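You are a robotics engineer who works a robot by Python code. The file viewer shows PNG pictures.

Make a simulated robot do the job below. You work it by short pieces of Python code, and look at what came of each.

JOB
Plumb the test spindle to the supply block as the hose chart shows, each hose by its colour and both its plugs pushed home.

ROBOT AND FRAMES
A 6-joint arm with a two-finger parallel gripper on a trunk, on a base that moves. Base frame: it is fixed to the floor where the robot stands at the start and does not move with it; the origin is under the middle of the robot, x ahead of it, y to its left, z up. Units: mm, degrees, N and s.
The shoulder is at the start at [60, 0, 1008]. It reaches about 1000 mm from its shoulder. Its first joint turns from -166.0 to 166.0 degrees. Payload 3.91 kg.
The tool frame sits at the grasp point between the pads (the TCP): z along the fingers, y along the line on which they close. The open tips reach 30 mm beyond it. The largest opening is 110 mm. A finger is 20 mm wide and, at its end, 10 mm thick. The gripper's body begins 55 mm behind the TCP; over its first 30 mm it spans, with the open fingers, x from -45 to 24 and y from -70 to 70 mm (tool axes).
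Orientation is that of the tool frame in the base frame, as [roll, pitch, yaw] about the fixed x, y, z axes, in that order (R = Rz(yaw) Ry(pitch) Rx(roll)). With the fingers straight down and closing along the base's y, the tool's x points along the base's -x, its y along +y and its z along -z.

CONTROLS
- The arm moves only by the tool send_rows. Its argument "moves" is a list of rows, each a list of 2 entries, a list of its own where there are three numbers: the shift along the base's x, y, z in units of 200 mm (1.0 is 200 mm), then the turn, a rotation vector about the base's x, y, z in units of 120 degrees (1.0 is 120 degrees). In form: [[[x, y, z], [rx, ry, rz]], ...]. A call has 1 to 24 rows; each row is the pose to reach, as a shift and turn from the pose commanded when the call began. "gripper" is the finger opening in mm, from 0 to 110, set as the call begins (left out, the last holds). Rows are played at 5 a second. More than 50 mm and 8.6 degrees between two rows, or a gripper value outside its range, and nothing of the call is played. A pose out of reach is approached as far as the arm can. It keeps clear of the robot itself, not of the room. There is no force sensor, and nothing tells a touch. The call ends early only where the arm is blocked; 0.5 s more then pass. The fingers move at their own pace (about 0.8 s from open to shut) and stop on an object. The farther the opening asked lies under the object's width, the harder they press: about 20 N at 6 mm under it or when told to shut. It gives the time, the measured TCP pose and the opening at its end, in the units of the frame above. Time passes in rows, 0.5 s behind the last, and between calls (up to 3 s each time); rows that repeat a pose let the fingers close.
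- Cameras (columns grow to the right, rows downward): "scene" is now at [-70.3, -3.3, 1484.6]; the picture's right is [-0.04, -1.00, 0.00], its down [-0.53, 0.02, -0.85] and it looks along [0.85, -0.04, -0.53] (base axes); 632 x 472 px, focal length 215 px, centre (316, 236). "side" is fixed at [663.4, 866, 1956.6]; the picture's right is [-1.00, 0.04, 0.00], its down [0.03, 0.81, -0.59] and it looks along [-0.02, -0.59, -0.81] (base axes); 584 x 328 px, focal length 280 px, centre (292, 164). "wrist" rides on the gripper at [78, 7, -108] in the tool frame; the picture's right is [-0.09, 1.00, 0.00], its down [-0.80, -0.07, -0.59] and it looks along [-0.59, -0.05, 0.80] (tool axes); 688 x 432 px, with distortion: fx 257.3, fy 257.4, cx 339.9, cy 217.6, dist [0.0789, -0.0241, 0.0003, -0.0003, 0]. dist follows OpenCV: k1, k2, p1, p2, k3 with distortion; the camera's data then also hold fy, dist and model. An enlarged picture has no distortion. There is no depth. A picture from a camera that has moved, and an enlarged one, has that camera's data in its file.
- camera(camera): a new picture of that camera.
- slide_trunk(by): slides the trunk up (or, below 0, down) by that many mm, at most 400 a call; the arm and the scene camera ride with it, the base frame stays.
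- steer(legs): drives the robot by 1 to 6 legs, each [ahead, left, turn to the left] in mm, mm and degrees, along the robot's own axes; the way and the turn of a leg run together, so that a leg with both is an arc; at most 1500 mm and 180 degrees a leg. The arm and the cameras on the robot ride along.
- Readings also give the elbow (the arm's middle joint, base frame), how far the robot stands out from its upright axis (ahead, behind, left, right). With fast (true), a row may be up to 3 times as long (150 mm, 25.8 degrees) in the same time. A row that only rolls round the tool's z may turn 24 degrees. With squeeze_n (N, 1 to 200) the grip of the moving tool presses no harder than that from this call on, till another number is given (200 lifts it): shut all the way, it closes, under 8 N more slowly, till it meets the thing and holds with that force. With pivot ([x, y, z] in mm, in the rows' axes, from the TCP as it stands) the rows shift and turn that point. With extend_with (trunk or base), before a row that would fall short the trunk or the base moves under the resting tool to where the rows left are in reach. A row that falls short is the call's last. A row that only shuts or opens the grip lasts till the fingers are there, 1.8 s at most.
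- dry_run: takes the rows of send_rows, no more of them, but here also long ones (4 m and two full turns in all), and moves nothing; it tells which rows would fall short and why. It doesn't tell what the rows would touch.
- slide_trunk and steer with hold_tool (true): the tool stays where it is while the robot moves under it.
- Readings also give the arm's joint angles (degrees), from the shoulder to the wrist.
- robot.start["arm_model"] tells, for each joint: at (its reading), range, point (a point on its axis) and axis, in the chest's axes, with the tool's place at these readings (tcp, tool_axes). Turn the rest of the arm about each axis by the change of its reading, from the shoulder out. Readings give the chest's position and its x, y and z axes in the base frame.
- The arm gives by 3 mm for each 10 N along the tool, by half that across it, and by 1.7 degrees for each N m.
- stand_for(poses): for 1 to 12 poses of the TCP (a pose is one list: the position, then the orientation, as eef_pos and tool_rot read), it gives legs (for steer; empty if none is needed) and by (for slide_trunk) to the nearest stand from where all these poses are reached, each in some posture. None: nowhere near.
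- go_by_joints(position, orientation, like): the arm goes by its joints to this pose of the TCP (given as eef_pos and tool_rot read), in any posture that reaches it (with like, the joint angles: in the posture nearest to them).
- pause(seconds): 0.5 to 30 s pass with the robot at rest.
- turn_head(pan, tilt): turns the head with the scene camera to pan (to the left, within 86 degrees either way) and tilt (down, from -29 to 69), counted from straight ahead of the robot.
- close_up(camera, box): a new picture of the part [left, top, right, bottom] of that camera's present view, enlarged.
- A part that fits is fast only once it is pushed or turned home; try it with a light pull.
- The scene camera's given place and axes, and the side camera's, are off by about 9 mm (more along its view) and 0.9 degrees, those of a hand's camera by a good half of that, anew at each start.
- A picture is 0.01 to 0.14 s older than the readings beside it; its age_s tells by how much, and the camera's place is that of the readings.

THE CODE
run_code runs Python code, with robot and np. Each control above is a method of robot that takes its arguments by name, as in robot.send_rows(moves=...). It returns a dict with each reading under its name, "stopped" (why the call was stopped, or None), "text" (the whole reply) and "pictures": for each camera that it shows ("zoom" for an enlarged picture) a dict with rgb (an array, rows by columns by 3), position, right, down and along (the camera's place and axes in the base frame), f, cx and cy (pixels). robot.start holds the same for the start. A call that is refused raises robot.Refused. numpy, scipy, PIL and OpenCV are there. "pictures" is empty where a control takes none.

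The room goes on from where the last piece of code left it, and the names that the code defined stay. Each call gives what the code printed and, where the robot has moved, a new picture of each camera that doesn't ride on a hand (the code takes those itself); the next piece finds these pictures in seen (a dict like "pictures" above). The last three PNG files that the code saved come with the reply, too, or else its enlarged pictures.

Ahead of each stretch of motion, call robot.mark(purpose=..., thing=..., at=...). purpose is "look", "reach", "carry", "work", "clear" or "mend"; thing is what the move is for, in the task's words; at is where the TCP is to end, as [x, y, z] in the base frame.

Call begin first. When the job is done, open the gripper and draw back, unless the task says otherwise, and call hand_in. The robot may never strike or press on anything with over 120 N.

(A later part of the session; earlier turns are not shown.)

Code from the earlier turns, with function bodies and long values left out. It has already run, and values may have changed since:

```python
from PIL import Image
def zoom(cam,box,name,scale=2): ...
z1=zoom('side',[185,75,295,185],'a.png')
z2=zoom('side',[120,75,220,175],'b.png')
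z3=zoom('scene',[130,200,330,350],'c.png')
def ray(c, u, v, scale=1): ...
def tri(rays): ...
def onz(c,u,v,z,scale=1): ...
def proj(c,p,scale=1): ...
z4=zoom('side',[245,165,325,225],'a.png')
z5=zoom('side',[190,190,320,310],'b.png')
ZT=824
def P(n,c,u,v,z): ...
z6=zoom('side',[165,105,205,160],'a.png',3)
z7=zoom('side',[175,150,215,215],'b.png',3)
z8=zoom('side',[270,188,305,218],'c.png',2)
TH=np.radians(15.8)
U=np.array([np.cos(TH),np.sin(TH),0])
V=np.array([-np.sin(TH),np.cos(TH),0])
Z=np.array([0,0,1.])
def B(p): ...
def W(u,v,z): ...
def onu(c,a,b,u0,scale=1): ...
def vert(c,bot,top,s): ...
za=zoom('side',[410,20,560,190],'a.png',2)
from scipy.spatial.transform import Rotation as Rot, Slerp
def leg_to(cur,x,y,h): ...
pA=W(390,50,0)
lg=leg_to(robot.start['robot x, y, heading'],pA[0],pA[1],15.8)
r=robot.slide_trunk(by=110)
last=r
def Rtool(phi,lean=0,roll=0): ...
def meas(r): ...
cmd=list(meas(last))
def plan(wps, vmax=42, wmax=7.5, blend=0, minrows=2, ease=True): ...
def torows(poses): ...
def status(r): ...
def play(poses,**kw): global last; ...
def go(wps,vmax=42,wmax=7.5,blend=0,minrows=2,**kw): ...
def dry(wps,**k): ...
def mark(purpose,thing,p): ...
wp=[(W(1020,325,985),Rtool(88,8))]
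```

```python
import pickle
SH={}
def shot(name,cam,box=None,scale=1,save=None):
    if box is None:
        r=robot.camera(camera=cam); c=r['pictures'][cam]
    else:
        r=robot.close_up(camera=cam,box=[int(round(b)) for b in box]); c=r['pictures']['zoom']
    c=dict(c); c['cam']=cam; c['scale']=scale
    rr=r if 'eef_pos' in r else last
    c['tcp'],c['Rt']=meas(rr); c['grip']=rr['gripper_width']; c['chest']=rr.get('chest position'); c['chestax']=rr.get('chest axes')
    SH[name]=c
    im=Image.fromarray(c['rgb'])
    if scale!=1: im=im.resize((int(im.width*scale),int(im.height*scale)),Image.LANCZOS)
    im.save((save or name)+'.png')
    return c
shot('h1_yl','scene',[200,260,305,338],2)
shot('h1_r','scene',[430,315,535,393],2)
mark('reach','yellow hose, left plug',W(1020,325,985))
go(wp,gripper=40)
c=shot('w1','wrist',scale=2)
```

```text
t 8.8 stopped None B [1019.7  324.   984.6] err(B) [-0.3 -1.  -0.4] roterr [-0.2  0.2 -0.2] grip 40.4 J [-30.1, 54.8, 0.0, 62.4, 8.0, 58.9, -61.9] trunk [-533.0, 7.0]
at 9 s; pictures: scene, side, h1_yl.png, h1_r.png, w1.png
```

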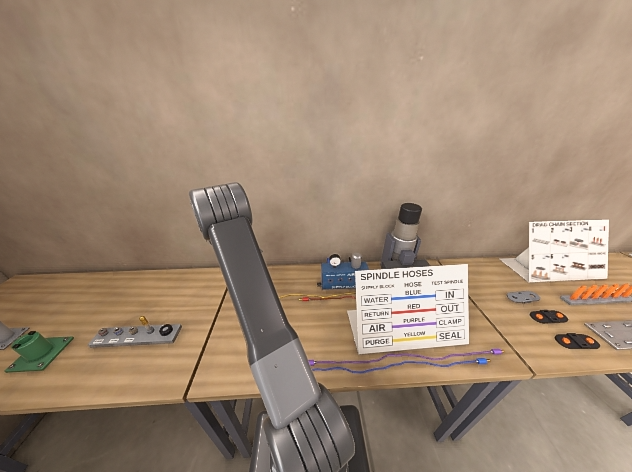

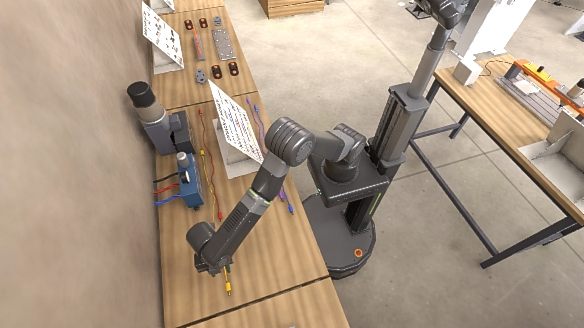

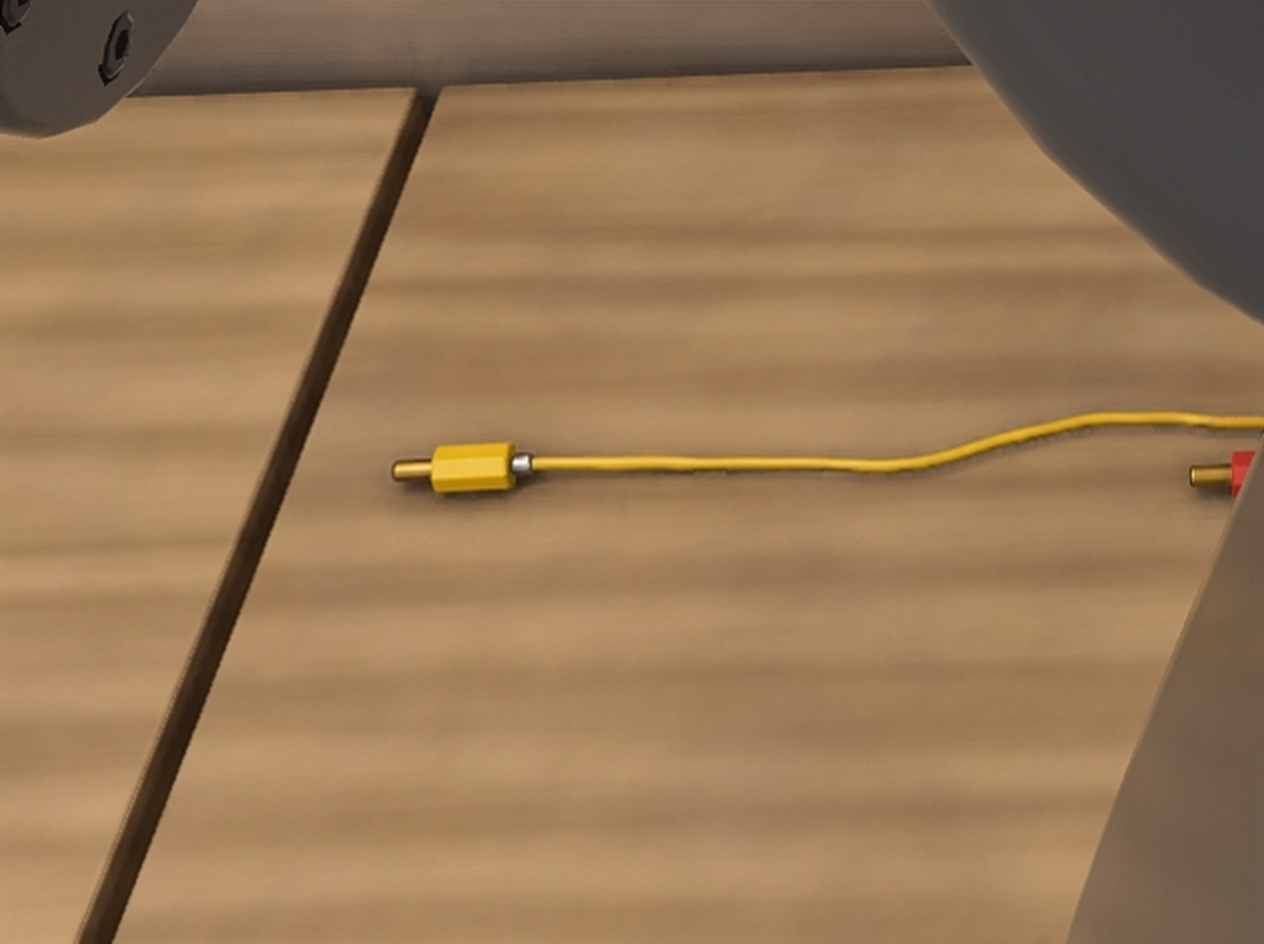

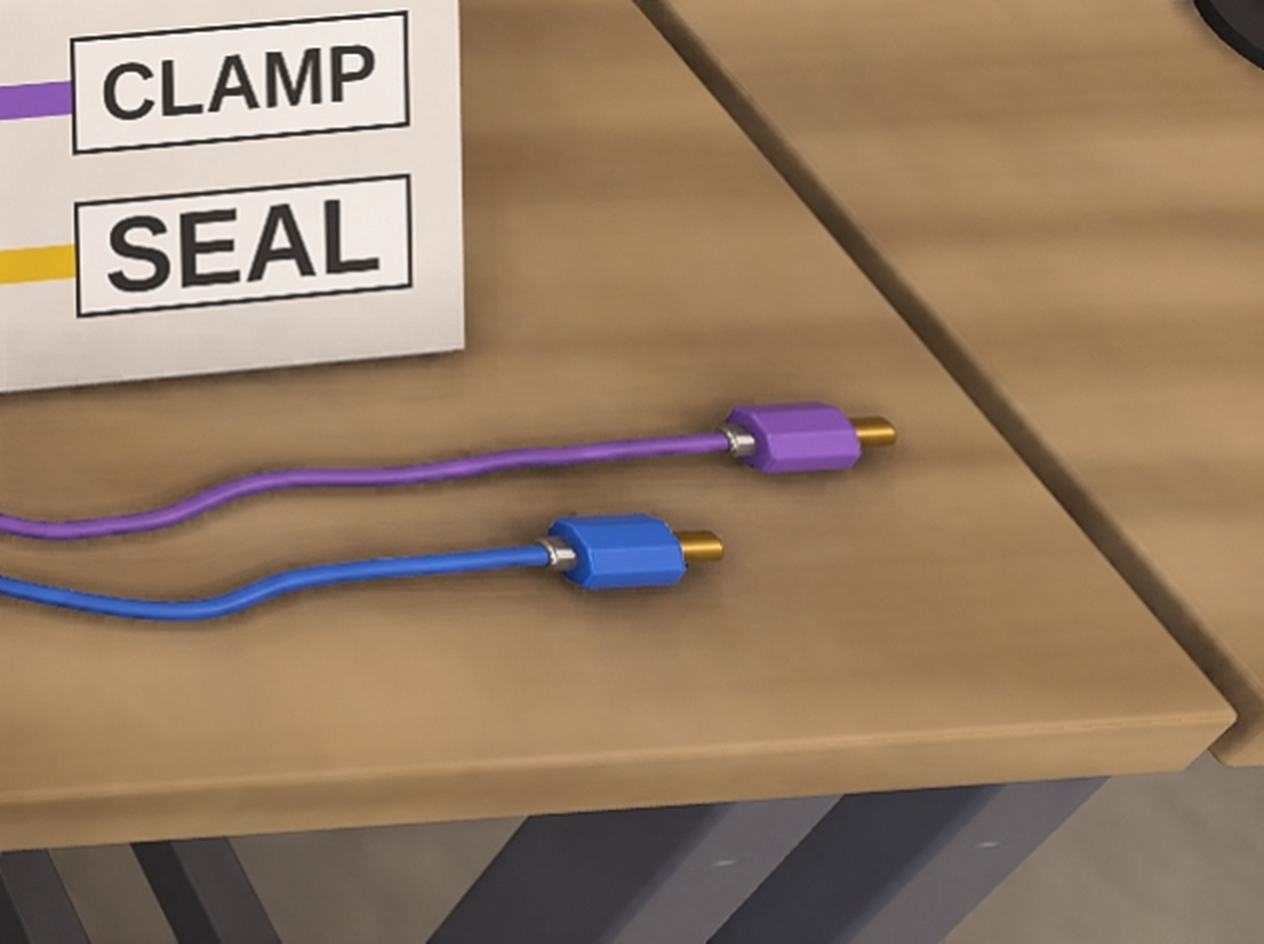

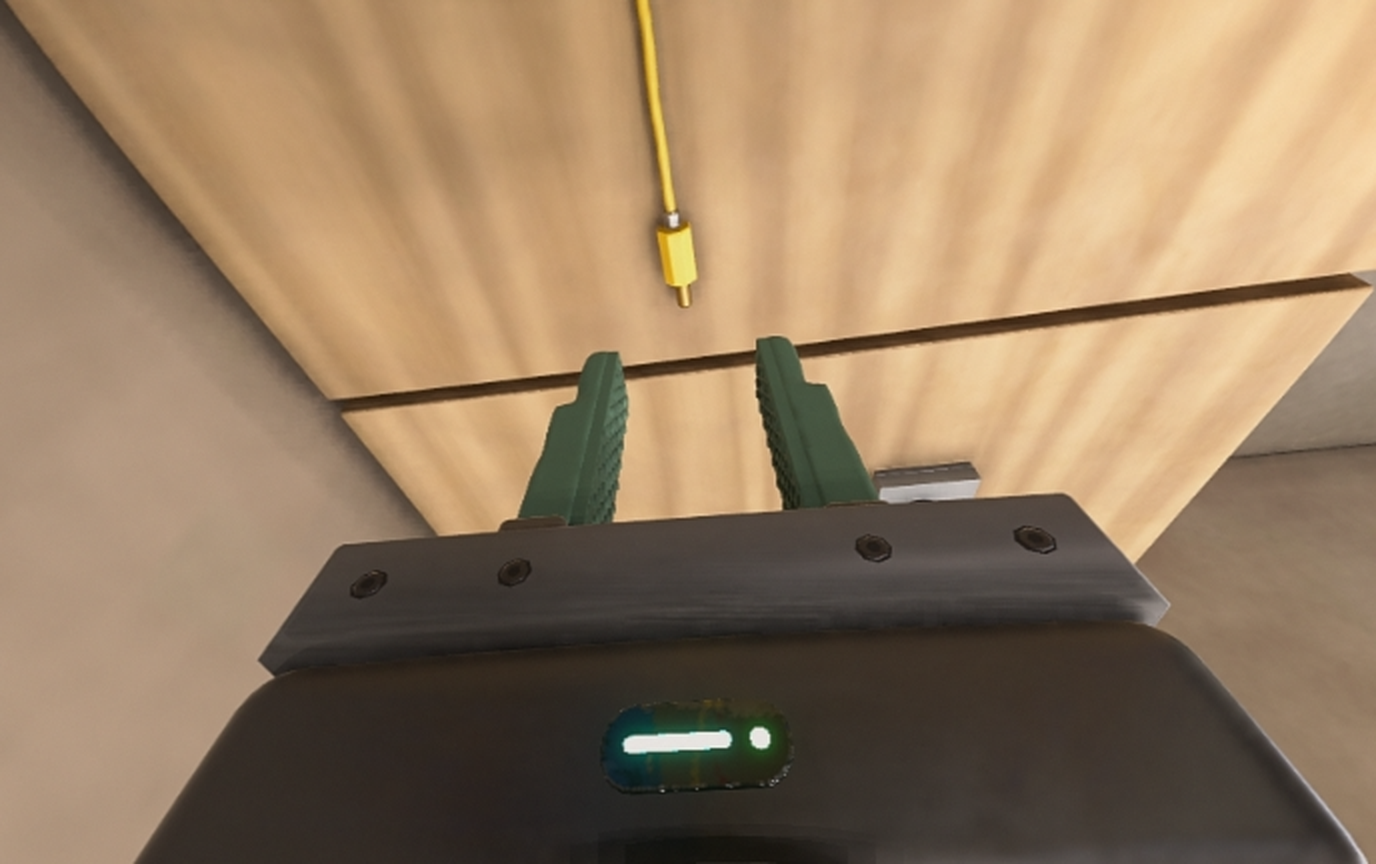

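```python
shot('h2_sup','scene',[300,235,405,313],2)
shot('h2_chart','scene',[335,195,485,365],2)
shot('s2_grip','side',[165,215,265,300],2.5)
```

```text
at 9 s; pictures: h2_sup.png, h2_chart.png, s2_grip.png
```

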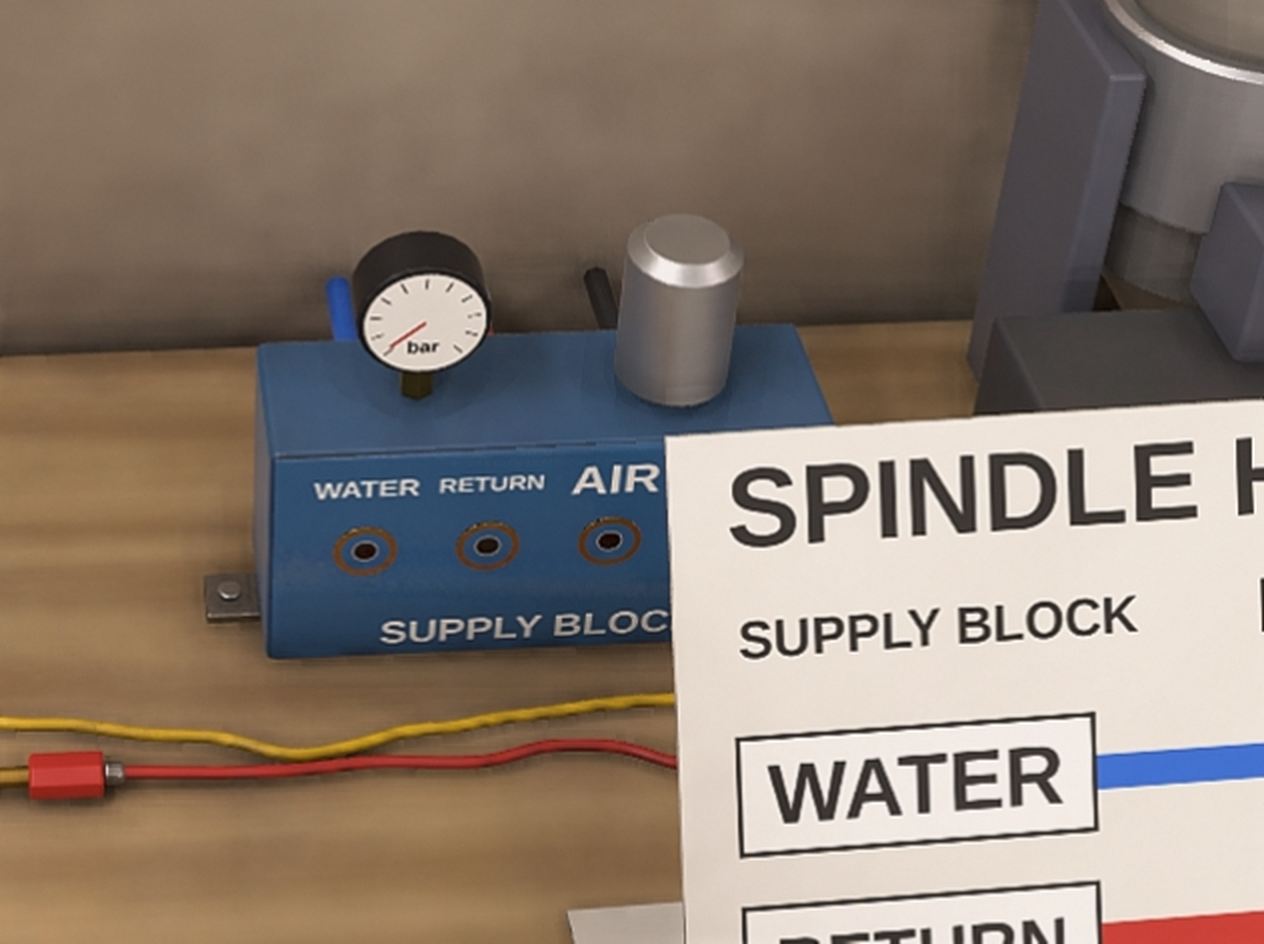

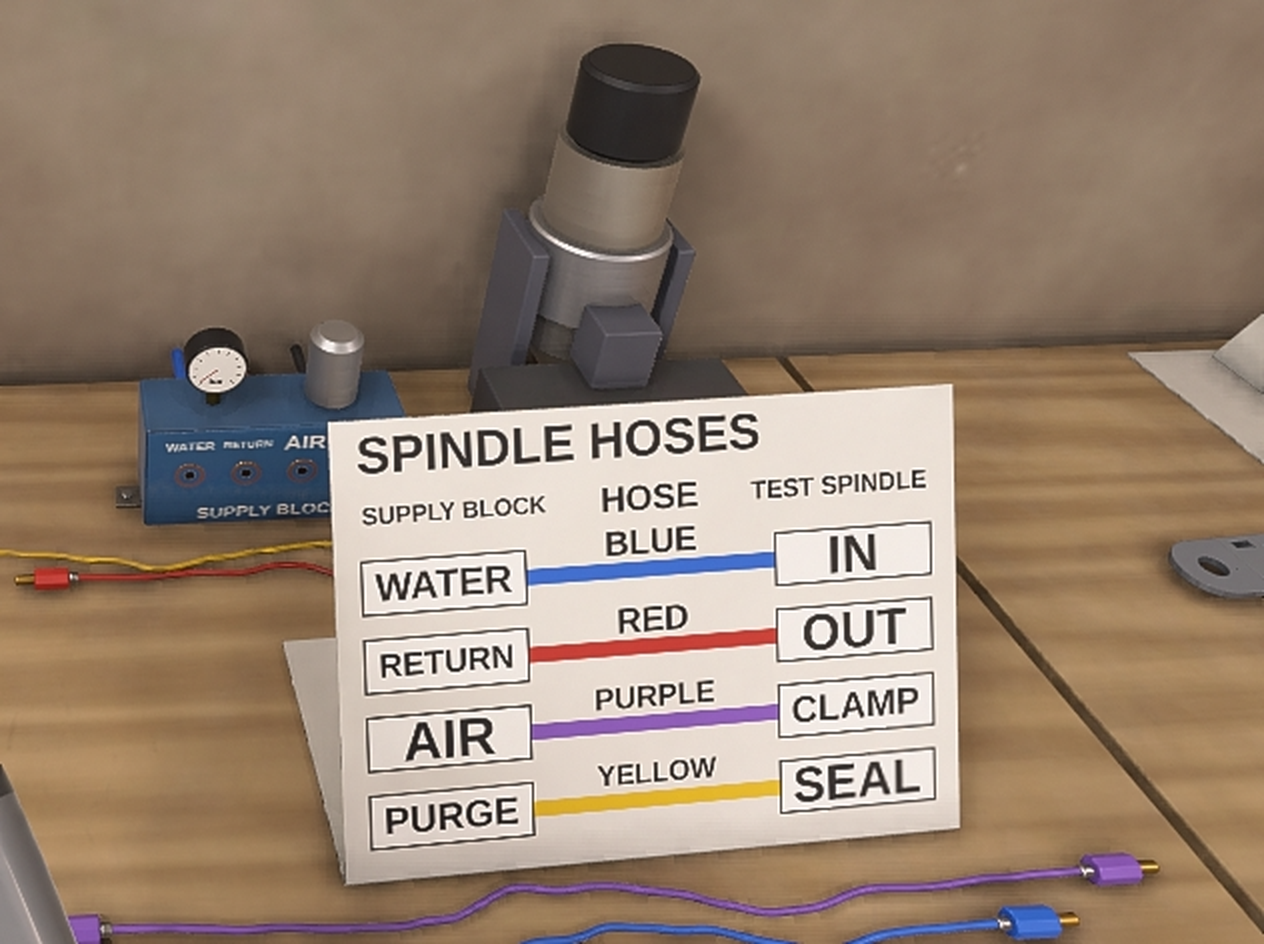

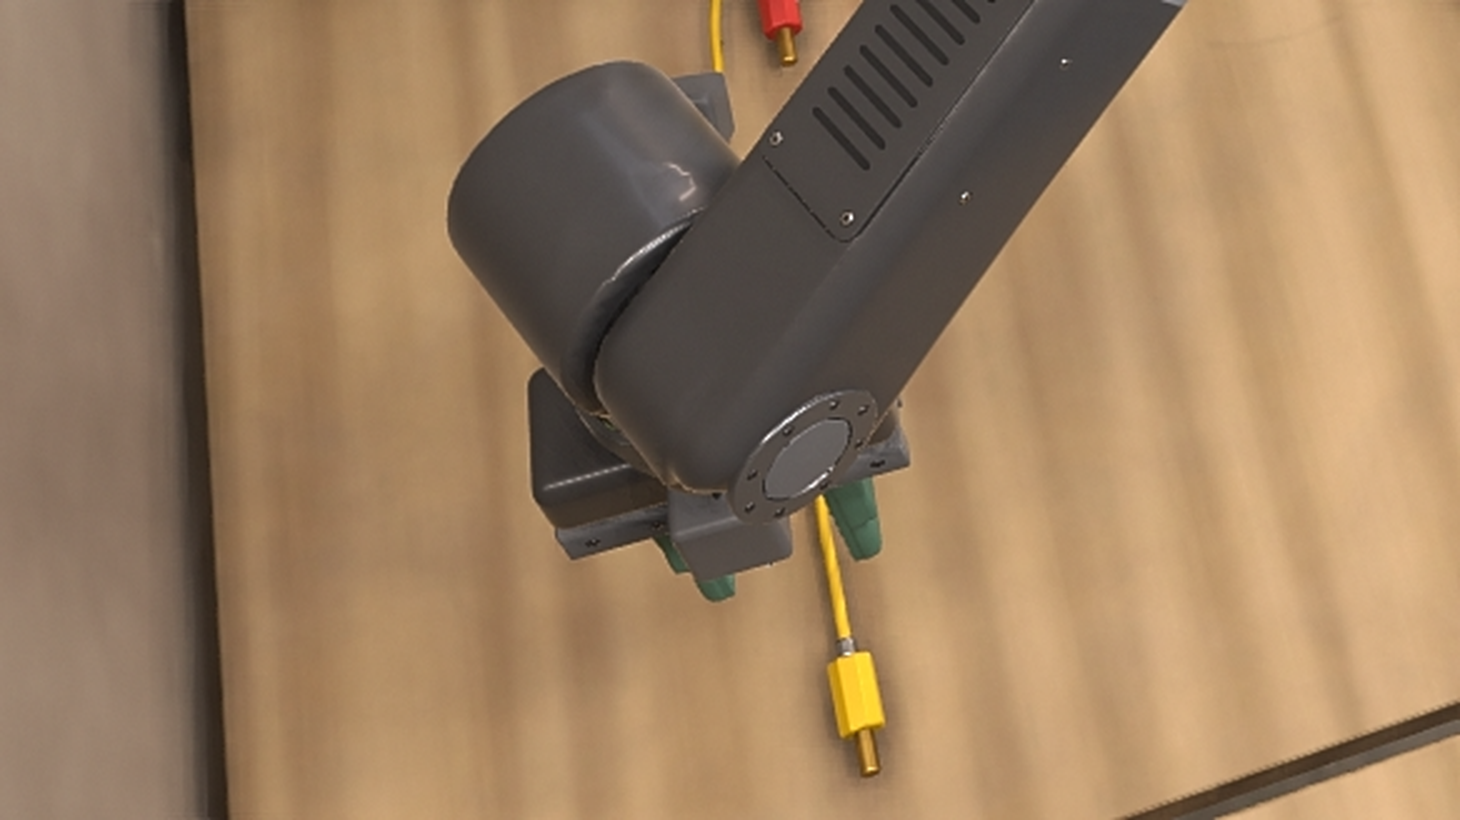

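```python
from scipy.optimize import least_squares
for n,c,cam,s in [('z1',z1,'side',2),('z2',z2,'side',2),('z3',z3,'scene',2),('z4',z4,'side',2),('z5',z5,'side',2),('z6',z6,'side',3),('z7',z7,'side',3),('z8',z8,'side',2),('za',za,'side',2)]:
    c=dict(c);c['cam']=cam;c['scale']=s;SH[n]=c
CAL={'side':np.zeros(6),'scene':np.zeros(6),'wrist':np.zeros(6)}
def cc(name,cal=None):
    c=SH[name] if isinstance(name,str) else name
    k=(cal or CAL)[c['cam']]
    R=np.column_stack([c['right'],c['down'],c['along']]); u_,_,vt=np.linalg.svd(R);R=u_@vt
    d={kk:c[kk] for kk in ('f','cx','cy','fy','dist') if kk in c}
    d['position']=np.array(c['position'])+R@k[:3]; R2=R@Rot.from_rotvec(np.radians(k[3:])).as_matrix()
    d['right'],d['down'],d['along']=R2.T
    return d
def RAY(n,a,b): return ray(cc(n),a,b,SH[n]['scale'])
def PJ(n,p,cal=None): return proj(cc(n,cal),p,SH[n]['scale'])
OBS={
'WATER':[('h2_sup',365,551),('z7',949,616)],'RETURN':[('h2_sup',487,546),('z7',928,484)],'AIR':[('h2_sup',609,540),('z7',908,357)],
'suTFL':[('h2_sup',274,456),('z7',912,635)],'suBFL':[('h2_sup',268,657),('z7',1008,818)],'suTBL':[('h2_sup',258,345),('z7',668,700)],
'knobtop':[('h2_sup',687,240),('z7',655,78)],'gauge':[('h2_sup',426,322),('z7',765,398)],'bolt':[('h2_sup',229,590),('z7',896,879)],
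'chTL':[('h2_sup',666,436),('z1',504,396)],'chTR':[('h2_chart',951,385),('z1',397,27)],'chBL':[('h2_chart',347,884),('z1',742,554)],'chBR':[('h2_chart',960,827),('z1',617,217)],
'chbackL':[('h2_sup',568,910),('z1',515,620)],'spTBL':[('h2_sup',996,318),('z6',708,688)],'brTFL':[('h2_chart',612,337),('z6',743,283)],
'yL':[('h1_yl',473,467),('z5',437,529),('s2_grip',857,694),('w1',677,256)],'yLtip':[('h1_yl',392,470),('s2_grip',870,772),('w1',685,305)],
'pR':[('h1_r',797,437),('z1',632,153)],'bR':[('h1_r',618,551),('z1',679,196)],'rL':[('h2_sup',67,775),('z5',393,136)],
'bL':[('z4',648,481),('z3',677,497)],'pL':[('z4',541,338),('z3',787,453)],'bLtip':[('z4',670,544),('z3',632,507)],
'tFL':[('z5',986,464),('z3',150,685),('w1',1345,274)],'tFR':[('z1',690,96),('h1_r',1236,712)],
'sptop':[('h2_chart',640,66),('z2',373,82)],
}
def BA(OBS,extra=None,verbose=True):
    names=list(OBS);cams=['side','scene','wrist']
    X0=np.concatenate([CAL[k] for k in cams]+[tri([RAY(*o) for o in OBS[n]])[0] for n in names])
    def f(x):
        cal={k:x[6*i:6*i+6] for i,k in enumerate(cams)};res=[]
        for k,st,sr in [('side',6,0.55),('scene',6,0.55),('wrist',3.5,0.35)]:
            res+=list(cal[k][:3]/st)+list(cal[k][3:]/sr)
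        C={}
        for i,n in enumerate(names):
            p=x[18+3*i:21+3*i]
            for s,a,b in OBS[n]:
                if s not in C: C[s]=cc(s,cal)
                d=np.linalg.norm(p-C[s]['position']); mmpp=d/(C[s]['f']*SH[s]['scale'])
                sig=np.hypot(2.0*mmpp,0.3 if SH[s]['cam']=='wrist' else (1.5 if s=='z3' else 0.7))
                res+=list((proj(C[s],p,SH[s]['scale'])-[a,b])*mmpp/sig)
        if extra: res+=list(extra(cal,{n:x[18+3*i:21+3*i] for i,n in enumerate(names)}))
        return np.array(res)
    s=least_squares(f,X0,loss='soft_l1',f_scale=2)
    for i,k in enumerate(cams): CAL[k]=s.x[6*i:6*i+6]
    PT={n:s.x[18+3*i:21+3*i] for i,n in enumerate(names)}
    if verbose:
        print('cost',s.cost,{k:np.round(v,2).tolist() for k,v in CAL.items()})
        for n in names: print(n,B(PT[n]),[np.round(PJ(s_,PT[n])-[a,b]).tolist() for s_,a,b in OBS[n]])
    return PT
def ex1(cal,P):
    t=[P[k][2] for k in ['suBFL','tFL','tFR']]; pl=[P[k][2] for k in ['yL','pR','bR','rL','bL','pL']]
    return [(a-np.mean(t))/1.5 for a in t]+[(a-np.mean(pl))/1.0 for a in pl]
PT=BA(OBS,ex1)
shot('w1z','wrist',[280,90,400,200],2)
shot('w1f','wrist',[240,150,460,290],2)
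```

```text
cost 12.216373859287891 {'side': [3.4, 7.56, 4.93, -0.41, 0.13, -0.33], 'scene': [1.89, 4.81, 5.86, -0.28, 0.23, 0.25], 'wrist': [-0.9, 2.03, -6.54, -0.03, 0.29, 0.17]}
WATER [1064.1  -65.5  866.3] [[-0.0, 0.0], [-0.0, -0.0]]
RETURN [1064.5 -113.6  866.1] [[-0.0, 0.0], [-0.0, -0.0]]
AIR [1064.8 -161.7  866.3] [[-1.0, 1.0], [-1.0, -1.0]]
suTFL [1065.8  -29.3  916. ] [[-0.0, 0.0], [-0.0, -0.0]]
suBFL [1066.5  -28.9  807.2] [[0.0, 1.0], [-1.0, 1.0]]
suTBL [1132.1  -28.4  916. ] [[1.0, -1.0], [1.0, 1.0]]
knobtop [1100.4 -188.5  986.5] [[0.0, -1.0], [0.0, 1.0]]
gauge [1087.1  -87.9  961.2] [[-0.0, 1.0], [-0.0, -1.0]]
bolt [1099.3  -15.1  813.1] [[0.0, -0.0], [0.0, 0.0]]
chTL [ 895.3 -128.9 1072.8] [[-0.0, 0.0], [-0.0, -0.0]]
chTR [ 909.1 -548.4 1073. ] [[-0.0, 1.0], [-0.0, -1.0]]
chBL [ 744.6 -135.3  809.6] [[-0.0, 0.0], [-0.0, -0.0]]
chBR [ 758.8 -555.7  812.3] [[-1.0, 1.0], [-1.0, -2.0]]
chbackL [ 935.5 -127.3  810.6] [[-0.0, 0.0], [-0.0, -0.0]]
spTBL [1133.1 -329.8  915.6] [[-0.0, 0.0], [-0.0, -0.0]]
brTFL [1099.7 -420.6  970. ] [[-1.0, 2.0], [-1.0, -1.0]]
yL [1022.5  356.4  816.3] [[-0.0, -2.0], [1.0, 1.0], [1.0, -1.0], [-0.0, -0.0]]
yLtip [1022.3  386.4  816.2] [[1.0, -1.0], [2.0, 0.0], [-1.0, 0.0]]
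pR [ 724.4 -634.6  816.4] [[-0.0, -0.0], [1.0, -1.0]]
bR [ 694.9 -557.5  816.6] [[0.0, -1.0], [1.0, 1.0]]
rL [1002.7   52.6  816.5] [[1.0, -1.0], [1.0, 1.0]]
bL [698.8 119.5 816.9] [[-0.0, 1.0], [1.0, 1.0]]
pL [721.5  42.9 816.9] [[-0.0, 1.0], [2.0, 1.0]]
bLtip [698.8 149.3 818.3] [[0.0, 0.0], [0.0, -0.0]]
tFL [644.9 428.6 805.9] [[-3.0, -0.0], [-1.0, 1.0], [1.0, 0.0]]
tFR [ 648.2 -707.   806.6] [[1.0, 3.0], [1.0, -1.0]]
sptop [1194.1 -437.6 1177.5] [[1.0, -2.0], [0.0, 2.0]]
at 9 s; pictures: w1z.png, w1f.png
```

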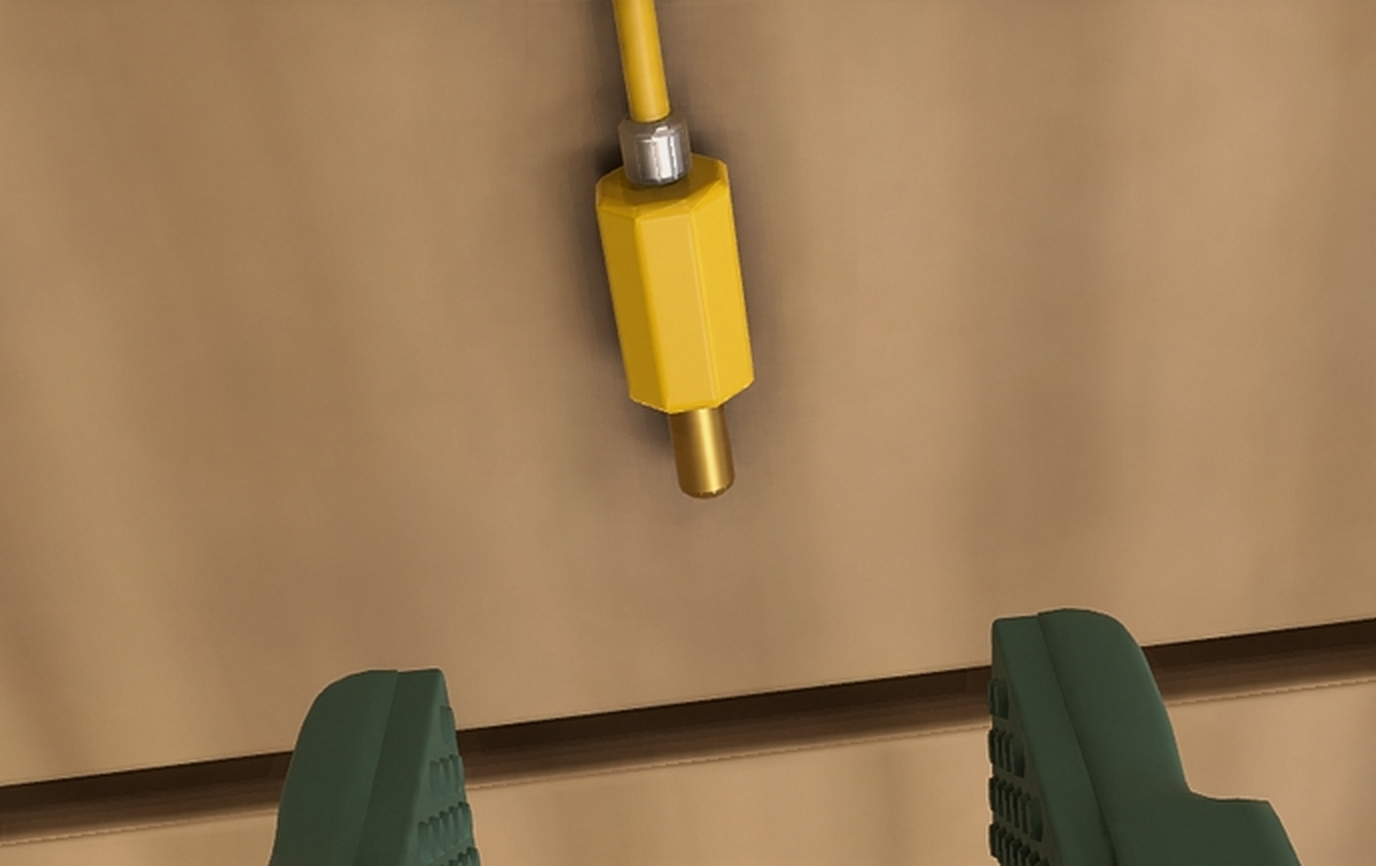

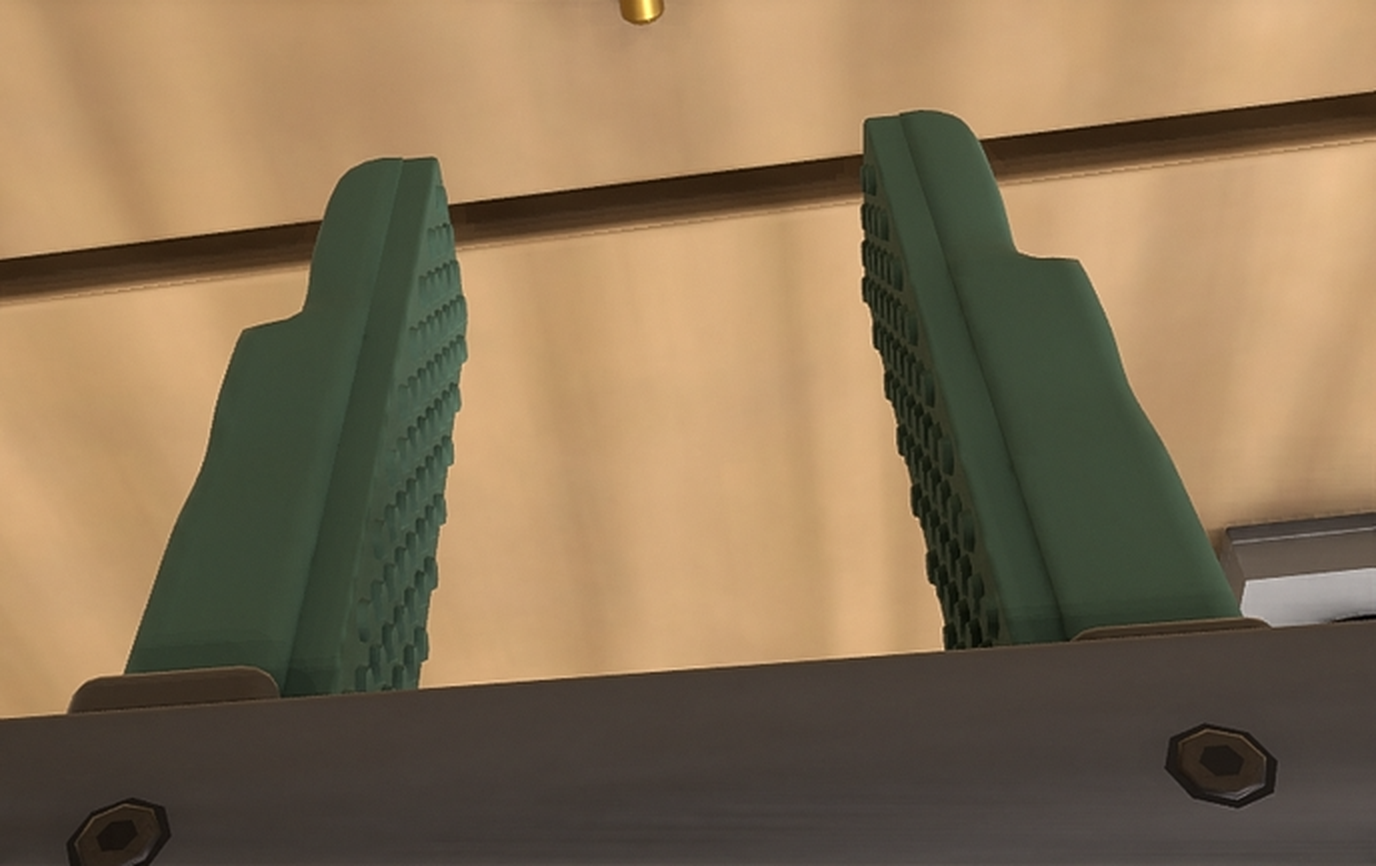

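```python
def trays(n,a,b,tcp=None,Rt=None):
    o,d=RAY(n,a,b); tcp=SH[n]['tcp'] if tcp is None else tcp; Rt=SH[n]['Rt'] if Rt is None else Rt
    return Rt.T@(o-tcp),Rt.T@d
def tpl(n,a,b,ax,val,**k):
    o,d=trays(n,a,b,**k); return o+d*(val-o[ax])/d[ax]
print('tips z30',tpl('w1f',438,157,2,30),tpl('w1f',865,119,2,30))
print('tips x10',tpl('w1f',438,157,0,10),tpl('w1f',865,119,0,10))
print('step',tpl('w1f',243,330,0,10),tpl('w1f',1080,260,0,10))
print('screws',[tpl('w1',a,b,0,15) for a,b in [(368,583),(514,572),(873,547),(1035,539)]])
print('rail',[tpl('w1',a,b,2,-55) for a,b in [(343,546),(1062,493)]])
print('box',[tpl('s2_grip',a,b,0,-45) for a,b in [(672,542),(785,515),(700,581),(792,553)]])
print('rail',[tpl('s2_grip',a,b,2,-55) for a,b in [(573,559),(910,464)]])
print('body',[tpl('s2_grip',a,b,0,-24) for a,b in [(533,497),(556,527)]])
print('fing',[tpl('s2_grip',a,b,2,30) for a,b in [(733,596),(860,560)]])
p0,R0=meas(robot.start)
print('za box',[tpl('za',a,b,0,-45,tcp=p0,Rt=R0) for a,b in [(618,432),(640,400),(650,462)]])
shot('s2_gz','side',[190,245,240,285],2.5)
c=dict(robot.start['pictures']['wrist']);c.update(cam='wrist',scale=2,tcp=p0,Rt=R0);SH['w0']=c
Image.fromarray(c['rgb']).resize((1376,864),Image.LANCZOS).save('w0.png')
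```

```text
tips z30 [  8.2 -18.7  30. ] [ 8.5 23.7 30. ]
tips x10 [ 10.  -18.1  26.4] [10.  23.4 27.1]
step [ 10.  -31.9  -2.1] [10.  37.4 -1.2]
screws [array([ 15. , -50.5, -58.8]), array([ 15. , -26.8, -58.8]), array([ 15. ,  31. , -58.2]), array([ 15. ,  55. , -58.2])]
rail [array([ 20. , -54.2, -55. ]), array([ 21.3,  58.6, -55. ])]
box [array([-45. , -16.7, -69.6]), array([-45. ,  18.4, -66.8]), array([-45. , -15.7, -37.5]), array([-45. ,  14.6, -39.1])]
rail [array([-34.5, -51.1, -55. ]), array([-33.7,  57.8, -55. ])]
body [array([-24. , -55.7, -82.3]), array([-24. , -55.1, -58.6])]
fing [array([-21.9, -18.8,  30. ]), array([-21.8,  25.7,  30. ])]
za box [array([-45. ,  -2.1, -60.1]), array([-45. ,  -1. , -96.9]), array([-45. ,  43.9, -78. ])]
at 9 s; pictures: s2_gz.png, w0.png
```

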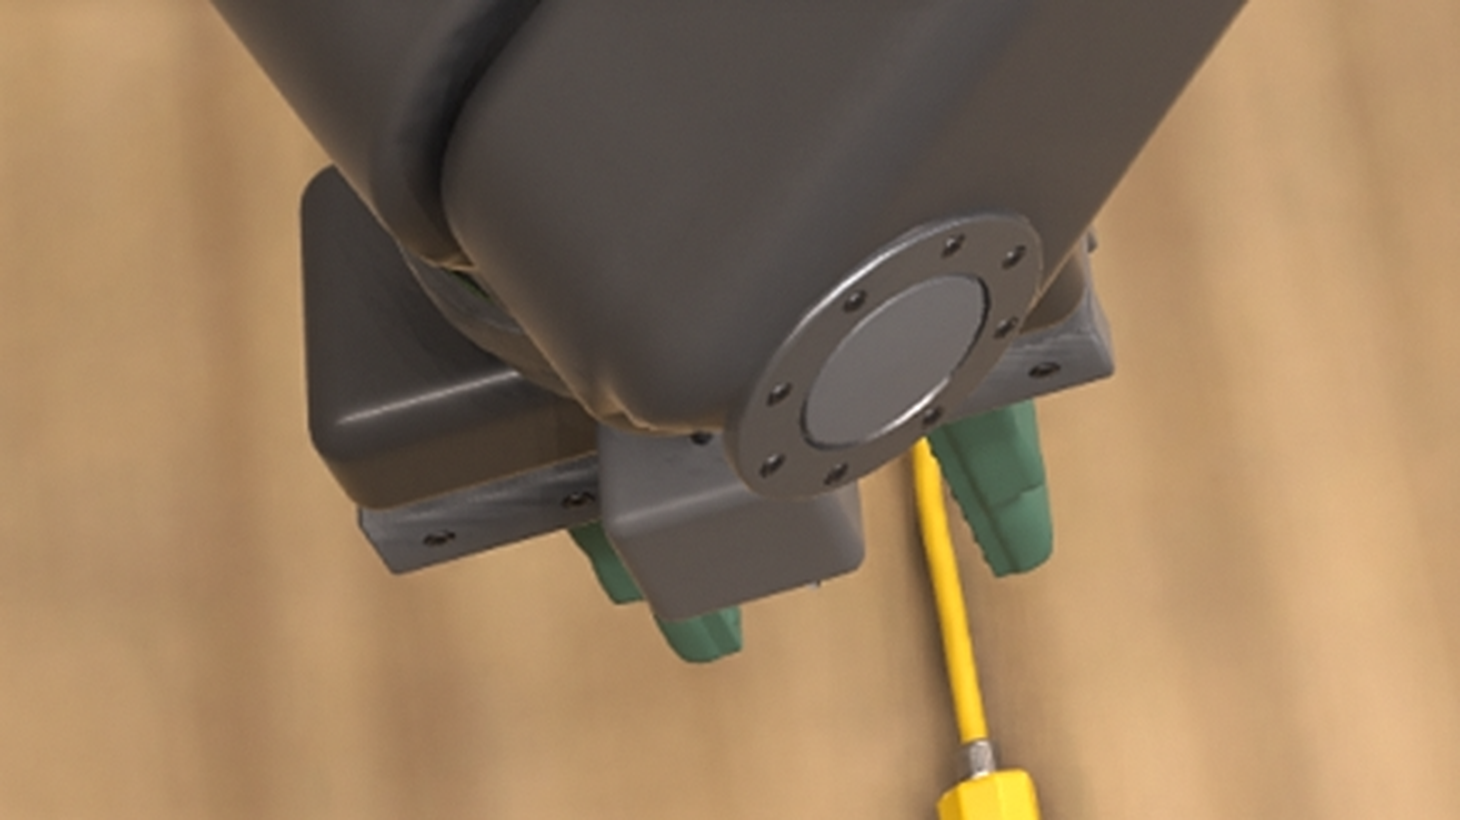

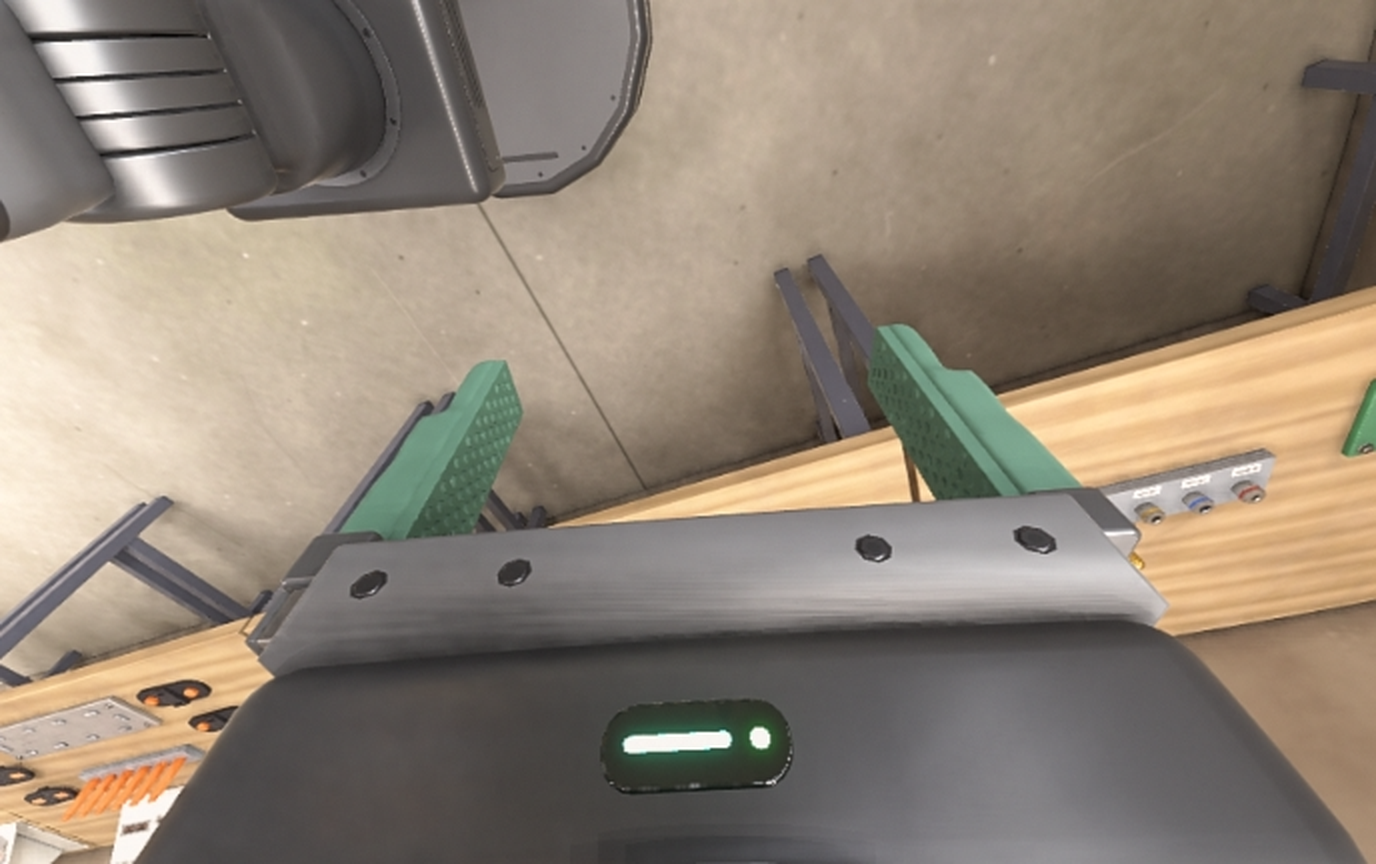

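```python
# tool-fixed features: parameters q = [tipx, tipdy, sx, sz, sy1, sy2, rx, ry, rz]
def toolres(cal,q):
    tipx,tdy,sx,sz,sy1,sy2,rx,ry,rz=q
    L=[]
    def add(n,pt,a,b,sig):
        c=SH[n];C=cc(n,cal);p=c['tcp']+c['Rt']@np.array(pt)
        mmpp=np.linalg.norm(p-C['position'])/(C['f']*c['scale'])
        L.extend((proj(C,p,c['scale'])-[a,b])*mmpp/sig)
    h=20.2+tdy;H=55.05+tdy
    add('w1f',(tipx,-h,30),438,157,.3);add('w1f',(tipx,h,30),865,119,.3)
    add('w0',(tipx,-H,30),504,361,.5);add('w0',(tipx,H,30),878,327,.5)
    add('w0',(-tipx,-H,30),523,412,.7);add('w0',(-tipx,H,30),868,381,.7)
    for y,a,b in [(-sy2,368,583),(-sy1,514,572),(sy1,873,547),(sy2,1035,539)]: add('w1',(sx,y,sz),a,b,.25)
    add('w1',(rx,-ry,rz),343,546,.5);add('w1',(rx,ry,rz),1062,493,.5)
    add('s2_gz',(-tipx,-h,30),742,650,1.);add('s2_gz',(-tipx,h,30),998,577,1.)
    add('s2_gz',(-sx,-sy2,sz),438,538,.8);add('s2_gz',(-sx,-sy1,sz),577,499,.8);add('s2_gz',(-sx,sy2,sz),1044,370,.8)
    add('s2_gz',(-rx,-ry,rz),396,575,1.);add('s2_gz',(-rx,ry,rz),1114,373,1.)
    L+=[(tipx-9.5)/0.7,(tdy-0.4)/0.5,(sx-rx)/1.0,(rz+55)/2]
    return L
Q=np.array([9.5,0.4,20,-60,28,50,20,56,-55.])
def BA(OBS,extra=None,verbose=True,show=None):
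    global Q
    names=list(OBS);cams=['side','scene','wrist'];nq=len(Q);o=18+nq
    X0=np.concatenate([CAL[k] for k in cams]+[Q]+[tri([RAY(*o_) for o_ in OBS[n]])[0] for n in names])
    def f(x):
        cal={k:x[6*i:6*i+6] for i,k in enumerate(cams)};res=[]
        for k,st,sr in [('side',7,0.55),('scene',7,0.55),('wrist',4,0.35)]:
            res+=list(cal[k][:3]/st)+list(cal[k][3:]/sr)
        C={}
        for i,n in enumerate(names):
            p=x[o+3*i:o+3+3*i]
            for s,a,b in OBS[n]:
                if s not in C: C[s]=cc(s,cal)
                d=np.linalg.norm(p-C[s]['position']); mmpp=d/(C[s]['f']*SH[s]['scale'])
                sig=np.hypot(2.0*mmpp,0.3 if SH[s]['cam']=='wrist' else (1.5 if s=='z3' else 0.7))
                res+=list((proj(C[s],p,SH[s]['scale'])-[a,b])*mmpp/sig)
        res+=toolres(cal,x[18:o])
        if extra: res+=list(extra(cal,{n:x[o+3*i:o+3+3*i] for i,n in enumerate(names)}))
        return np.array(res)
    s=least_squares(f,X0,loss='soft_l1',f_scale=2)
    for i,k in enumerate(cams): CAL[k]=s.x[6*i:6*i+6]
    Q=s.x[18:o]
    PT={n:s.x[o+3*i:o+3+3*i] for i,n in enumerate(names)}
    if verbose:
        print('cost',s.cost,{k:np.round(v,2).tolist() for k,v in CAL.items()},Q)
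        print('toolres',np.array(toolres(CAL,Q)))
        for n in (show or names): print(n,B(PT[n]),[np.round(PJ(s_,PT[n])-[a,b]).tolist() for s_,a,b in OBS[n]])
    return PT
PT=BA(OBS,ex1)
print('box',[tpl('s2_gz',a,b,0,-45) for a,b in [(612,530),(850,470),(665,621),(863,565)]])
print('za box',[tpl('za',a,b,0,-45,tcp=p0,Rt=R0) for a,b in [(618,432),(640,400),(650,462)]])
```

```text
cost 37.70176864264687 {'side': [-0.22, -1.96, 6.35, -0.47, 0.2, 0.07], 'scene': [5.36, -0.22, 2.8, -0.11, 0.46, 0.5], 'wrist': [-3.35, 2.15, -5.19, 0.25, 0.28, 0.39]} [  9.3   1.   22.9 -64.3  25.2  46.   22.3  54.6 -55.5]
toolres [-1.5 -1.   0.1 -0.6  0.9  1.1 -2.7  2.1 -0.4  0.4 -1.   1.6  0.2 -0.1
  0.5 -0.5  0.6  0.3  0.2  0.2 -0.2 -0.9  0.2  0.3  0.1 -0.6  0.1 -0.7
  0.1  0.1  0.   0.1  0.  -0.5  0.1 -0.2 -0.7 -0.2 -0.3  1.2  0.7 -0.3]
WATER [1062.7  -71.9  877.2] [[-0.0, 0.0], [-0.0, -0.0]]
RETURN [1062.9 -119.8  876.9] [[-0.0, 0.0], [-0.0, -0.0]]
AIR [1062.9 -167.7  877. ] [[-1.0, 1.0], [-1.0, -1.0]]
suTFL [1064.5  -35.8  926.7] [[-0.0, 0.0], [-0.0, -0.0]]
suBFL [1066.1  -36.   816.8] [[2.0, 3.0], [-1.0, 2.0]]
suTBL [1130.4  -35.3  927. ] [[1.0, -1.0], [1.0, 1.0]]
knobtop [1097.8 -194.6  996.7] [[0.0, -0.0], [0.0, 0.0]]
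gauge [1085.2  -94.3  971.7] [[-1.0, 1.0], [-0.0, -1.0]]
bolt [1098.2  -21.9  824.5] [[0.0, -0.0], [0.0, 0.0]]
chTL [ 893.9 -134.3 1081.9] [[-0.0, 1.0], [-0.0, -1.0]]
chTR [ 904.9 -552.2 1081.7] [[-1.0, 1.0], [-0.0, -1.0]]
chBL [ 744.6 -139.6  819.1] [[-0.0, 0.0], [-0.0, -0.0]]
chBR [ 756.1 -558.4  821.5] [[-1.0, 1.0], [-1.0, -1.0]]
chbackL [ 934.6 -132.6  821.1] [[-0.0, 0.0], [-0.0, -0.0]]
spTBL [1129.6 -335.5  926.2] [[-0.0, 0.0], [-0.0, -0.0]]
brTFL [1095.7 -425.8  980. ] [[-1.0, 2.0], [-1.0, -1.0]]
yL [1024.1  348.7  827.2] [[0.0, -1.0], [1.0, 2.0], [1.0, 1.0], [-1.0, -3.0]]
yLtip [1023.8  378.2  828. ] [[2.0, -1.0], [3.0, 1.0], [-1.0, 0.0]]
pR [ 720.8 -636.   826.5] [[-0.0, -0.0], [1.0, -1.0]]
bR [ 692.  -559.1  826.6] [[0.0, -1.0], [1.0, 1.0]]
rL [1003.    46.1  826.8] [[1.0, -1.0], [1.0, 1.0]]
bL [700.6 113.6 826.6] [[-0.0, -1.0], [-1.0, 1.0]]
pL [722.6  37.1 826.6] [[-0.0, -1.0], [-1.0, 0.0]]
bLtip [700.8 142.8 826.1] [[-0.0, -0.0], [-1.0, 1.0]]
tFL [653.7 424.3 811.3] [[-8.0, 6.0], [-2.0, -1.0], [4.0, -0.0]]
tFR [ 645.4 -709.3  814.4] [[1.0, 3.0], [1.0, -1.0]]
sptop [1188.8 -443.4 1186.9] [[1.0, -1.0], [0.0, 1.0]]
box [array([-45. , -13.5, -96.4]), array([-45. ,  20.6, -94.1]), array([-45. , -14.1, -63. ]), array([-45. ,  15.5, -62.8])]
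za box [array([-45. ,  -9.1, -60.3]), array([-45. ,  -7.9, -97.3]), array([-45. ,  36.7, -77.9])]
at 9 s; pictures: none, as the robot has not moved
```

```python
def oz(n,a,b,z):
    o,d=RAY(n,a,b); return o+d*(z-o[2])/d[2]
A=[B(oz('w1z',a,b,835)) for a,b in [(634,218),(692,212),(667,413),(719,405)]]
print(np.array(A)); d=(A[2]+A[3]-A[0]-A[1])/2; print(np.degrees(np.arctan2(d[1],d[0])))
print(np.array([B(oz('w1z',a,b,827)) for a,b in [(597,207),(729,190),(631,399),(754,379),(707,490),(633,0)]]))
def tcp_for(g,R,dz=24.5): return g-R@np.array([0,0,dz])   # g = grip point on plug axis
R=Rtool(90,12)
tgt=tcp_for(W(1024,343,827+42),R)
mark('reach','yellow hose, left plug',tcp_for(W(1024,345,827),R))
go([(tgt,R)],vmax=35,gripper=34)
def wz(name,p,half=60,scale=2):
    # wrist zoom centred on world point p
    c=shot(name+'_full','wrist',save='tmp')
    a,b=proj(cc(name+'_full'),p)
    hw=half*688/432
    a=np.clip(a,hw,688-hw);b=np.clip(b,half,432-half)
    return shot(name,'wrist',[a-hw,b-half,a+hw,b+half],scale)
wz('w2',W(1024,355,827),60)
```

```text
[[1027.4  336.3  835. ]
 [1020.2  336.5  835. ]
 [1026.8  362.8  835. ]
 [1019.9  362.6  835. ]]
91.00139039976382
[[1032.3  337.6  827. ]
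 [1015.5  337.7  827. ]
 [1031.8  364.3  827. ]
 [1015.   363.7  827. ]
 [1023.3  379.5  827. ]
 [1024.2  313.7  827. ]]
t 10.3 stopped None B [1024.4  337.   893.2] err(B) [ 0.4 -0.9  0.2] roterr [ 0.   0.2 -0.3] grip 34.2 J [-29.6, 63.4, 0.0, 61.6, 13.7, 49.9, -68.8] trunk [-533.0, 7.0]
at 10 s; pictures: scene, side, tmp.png, w2.png
```

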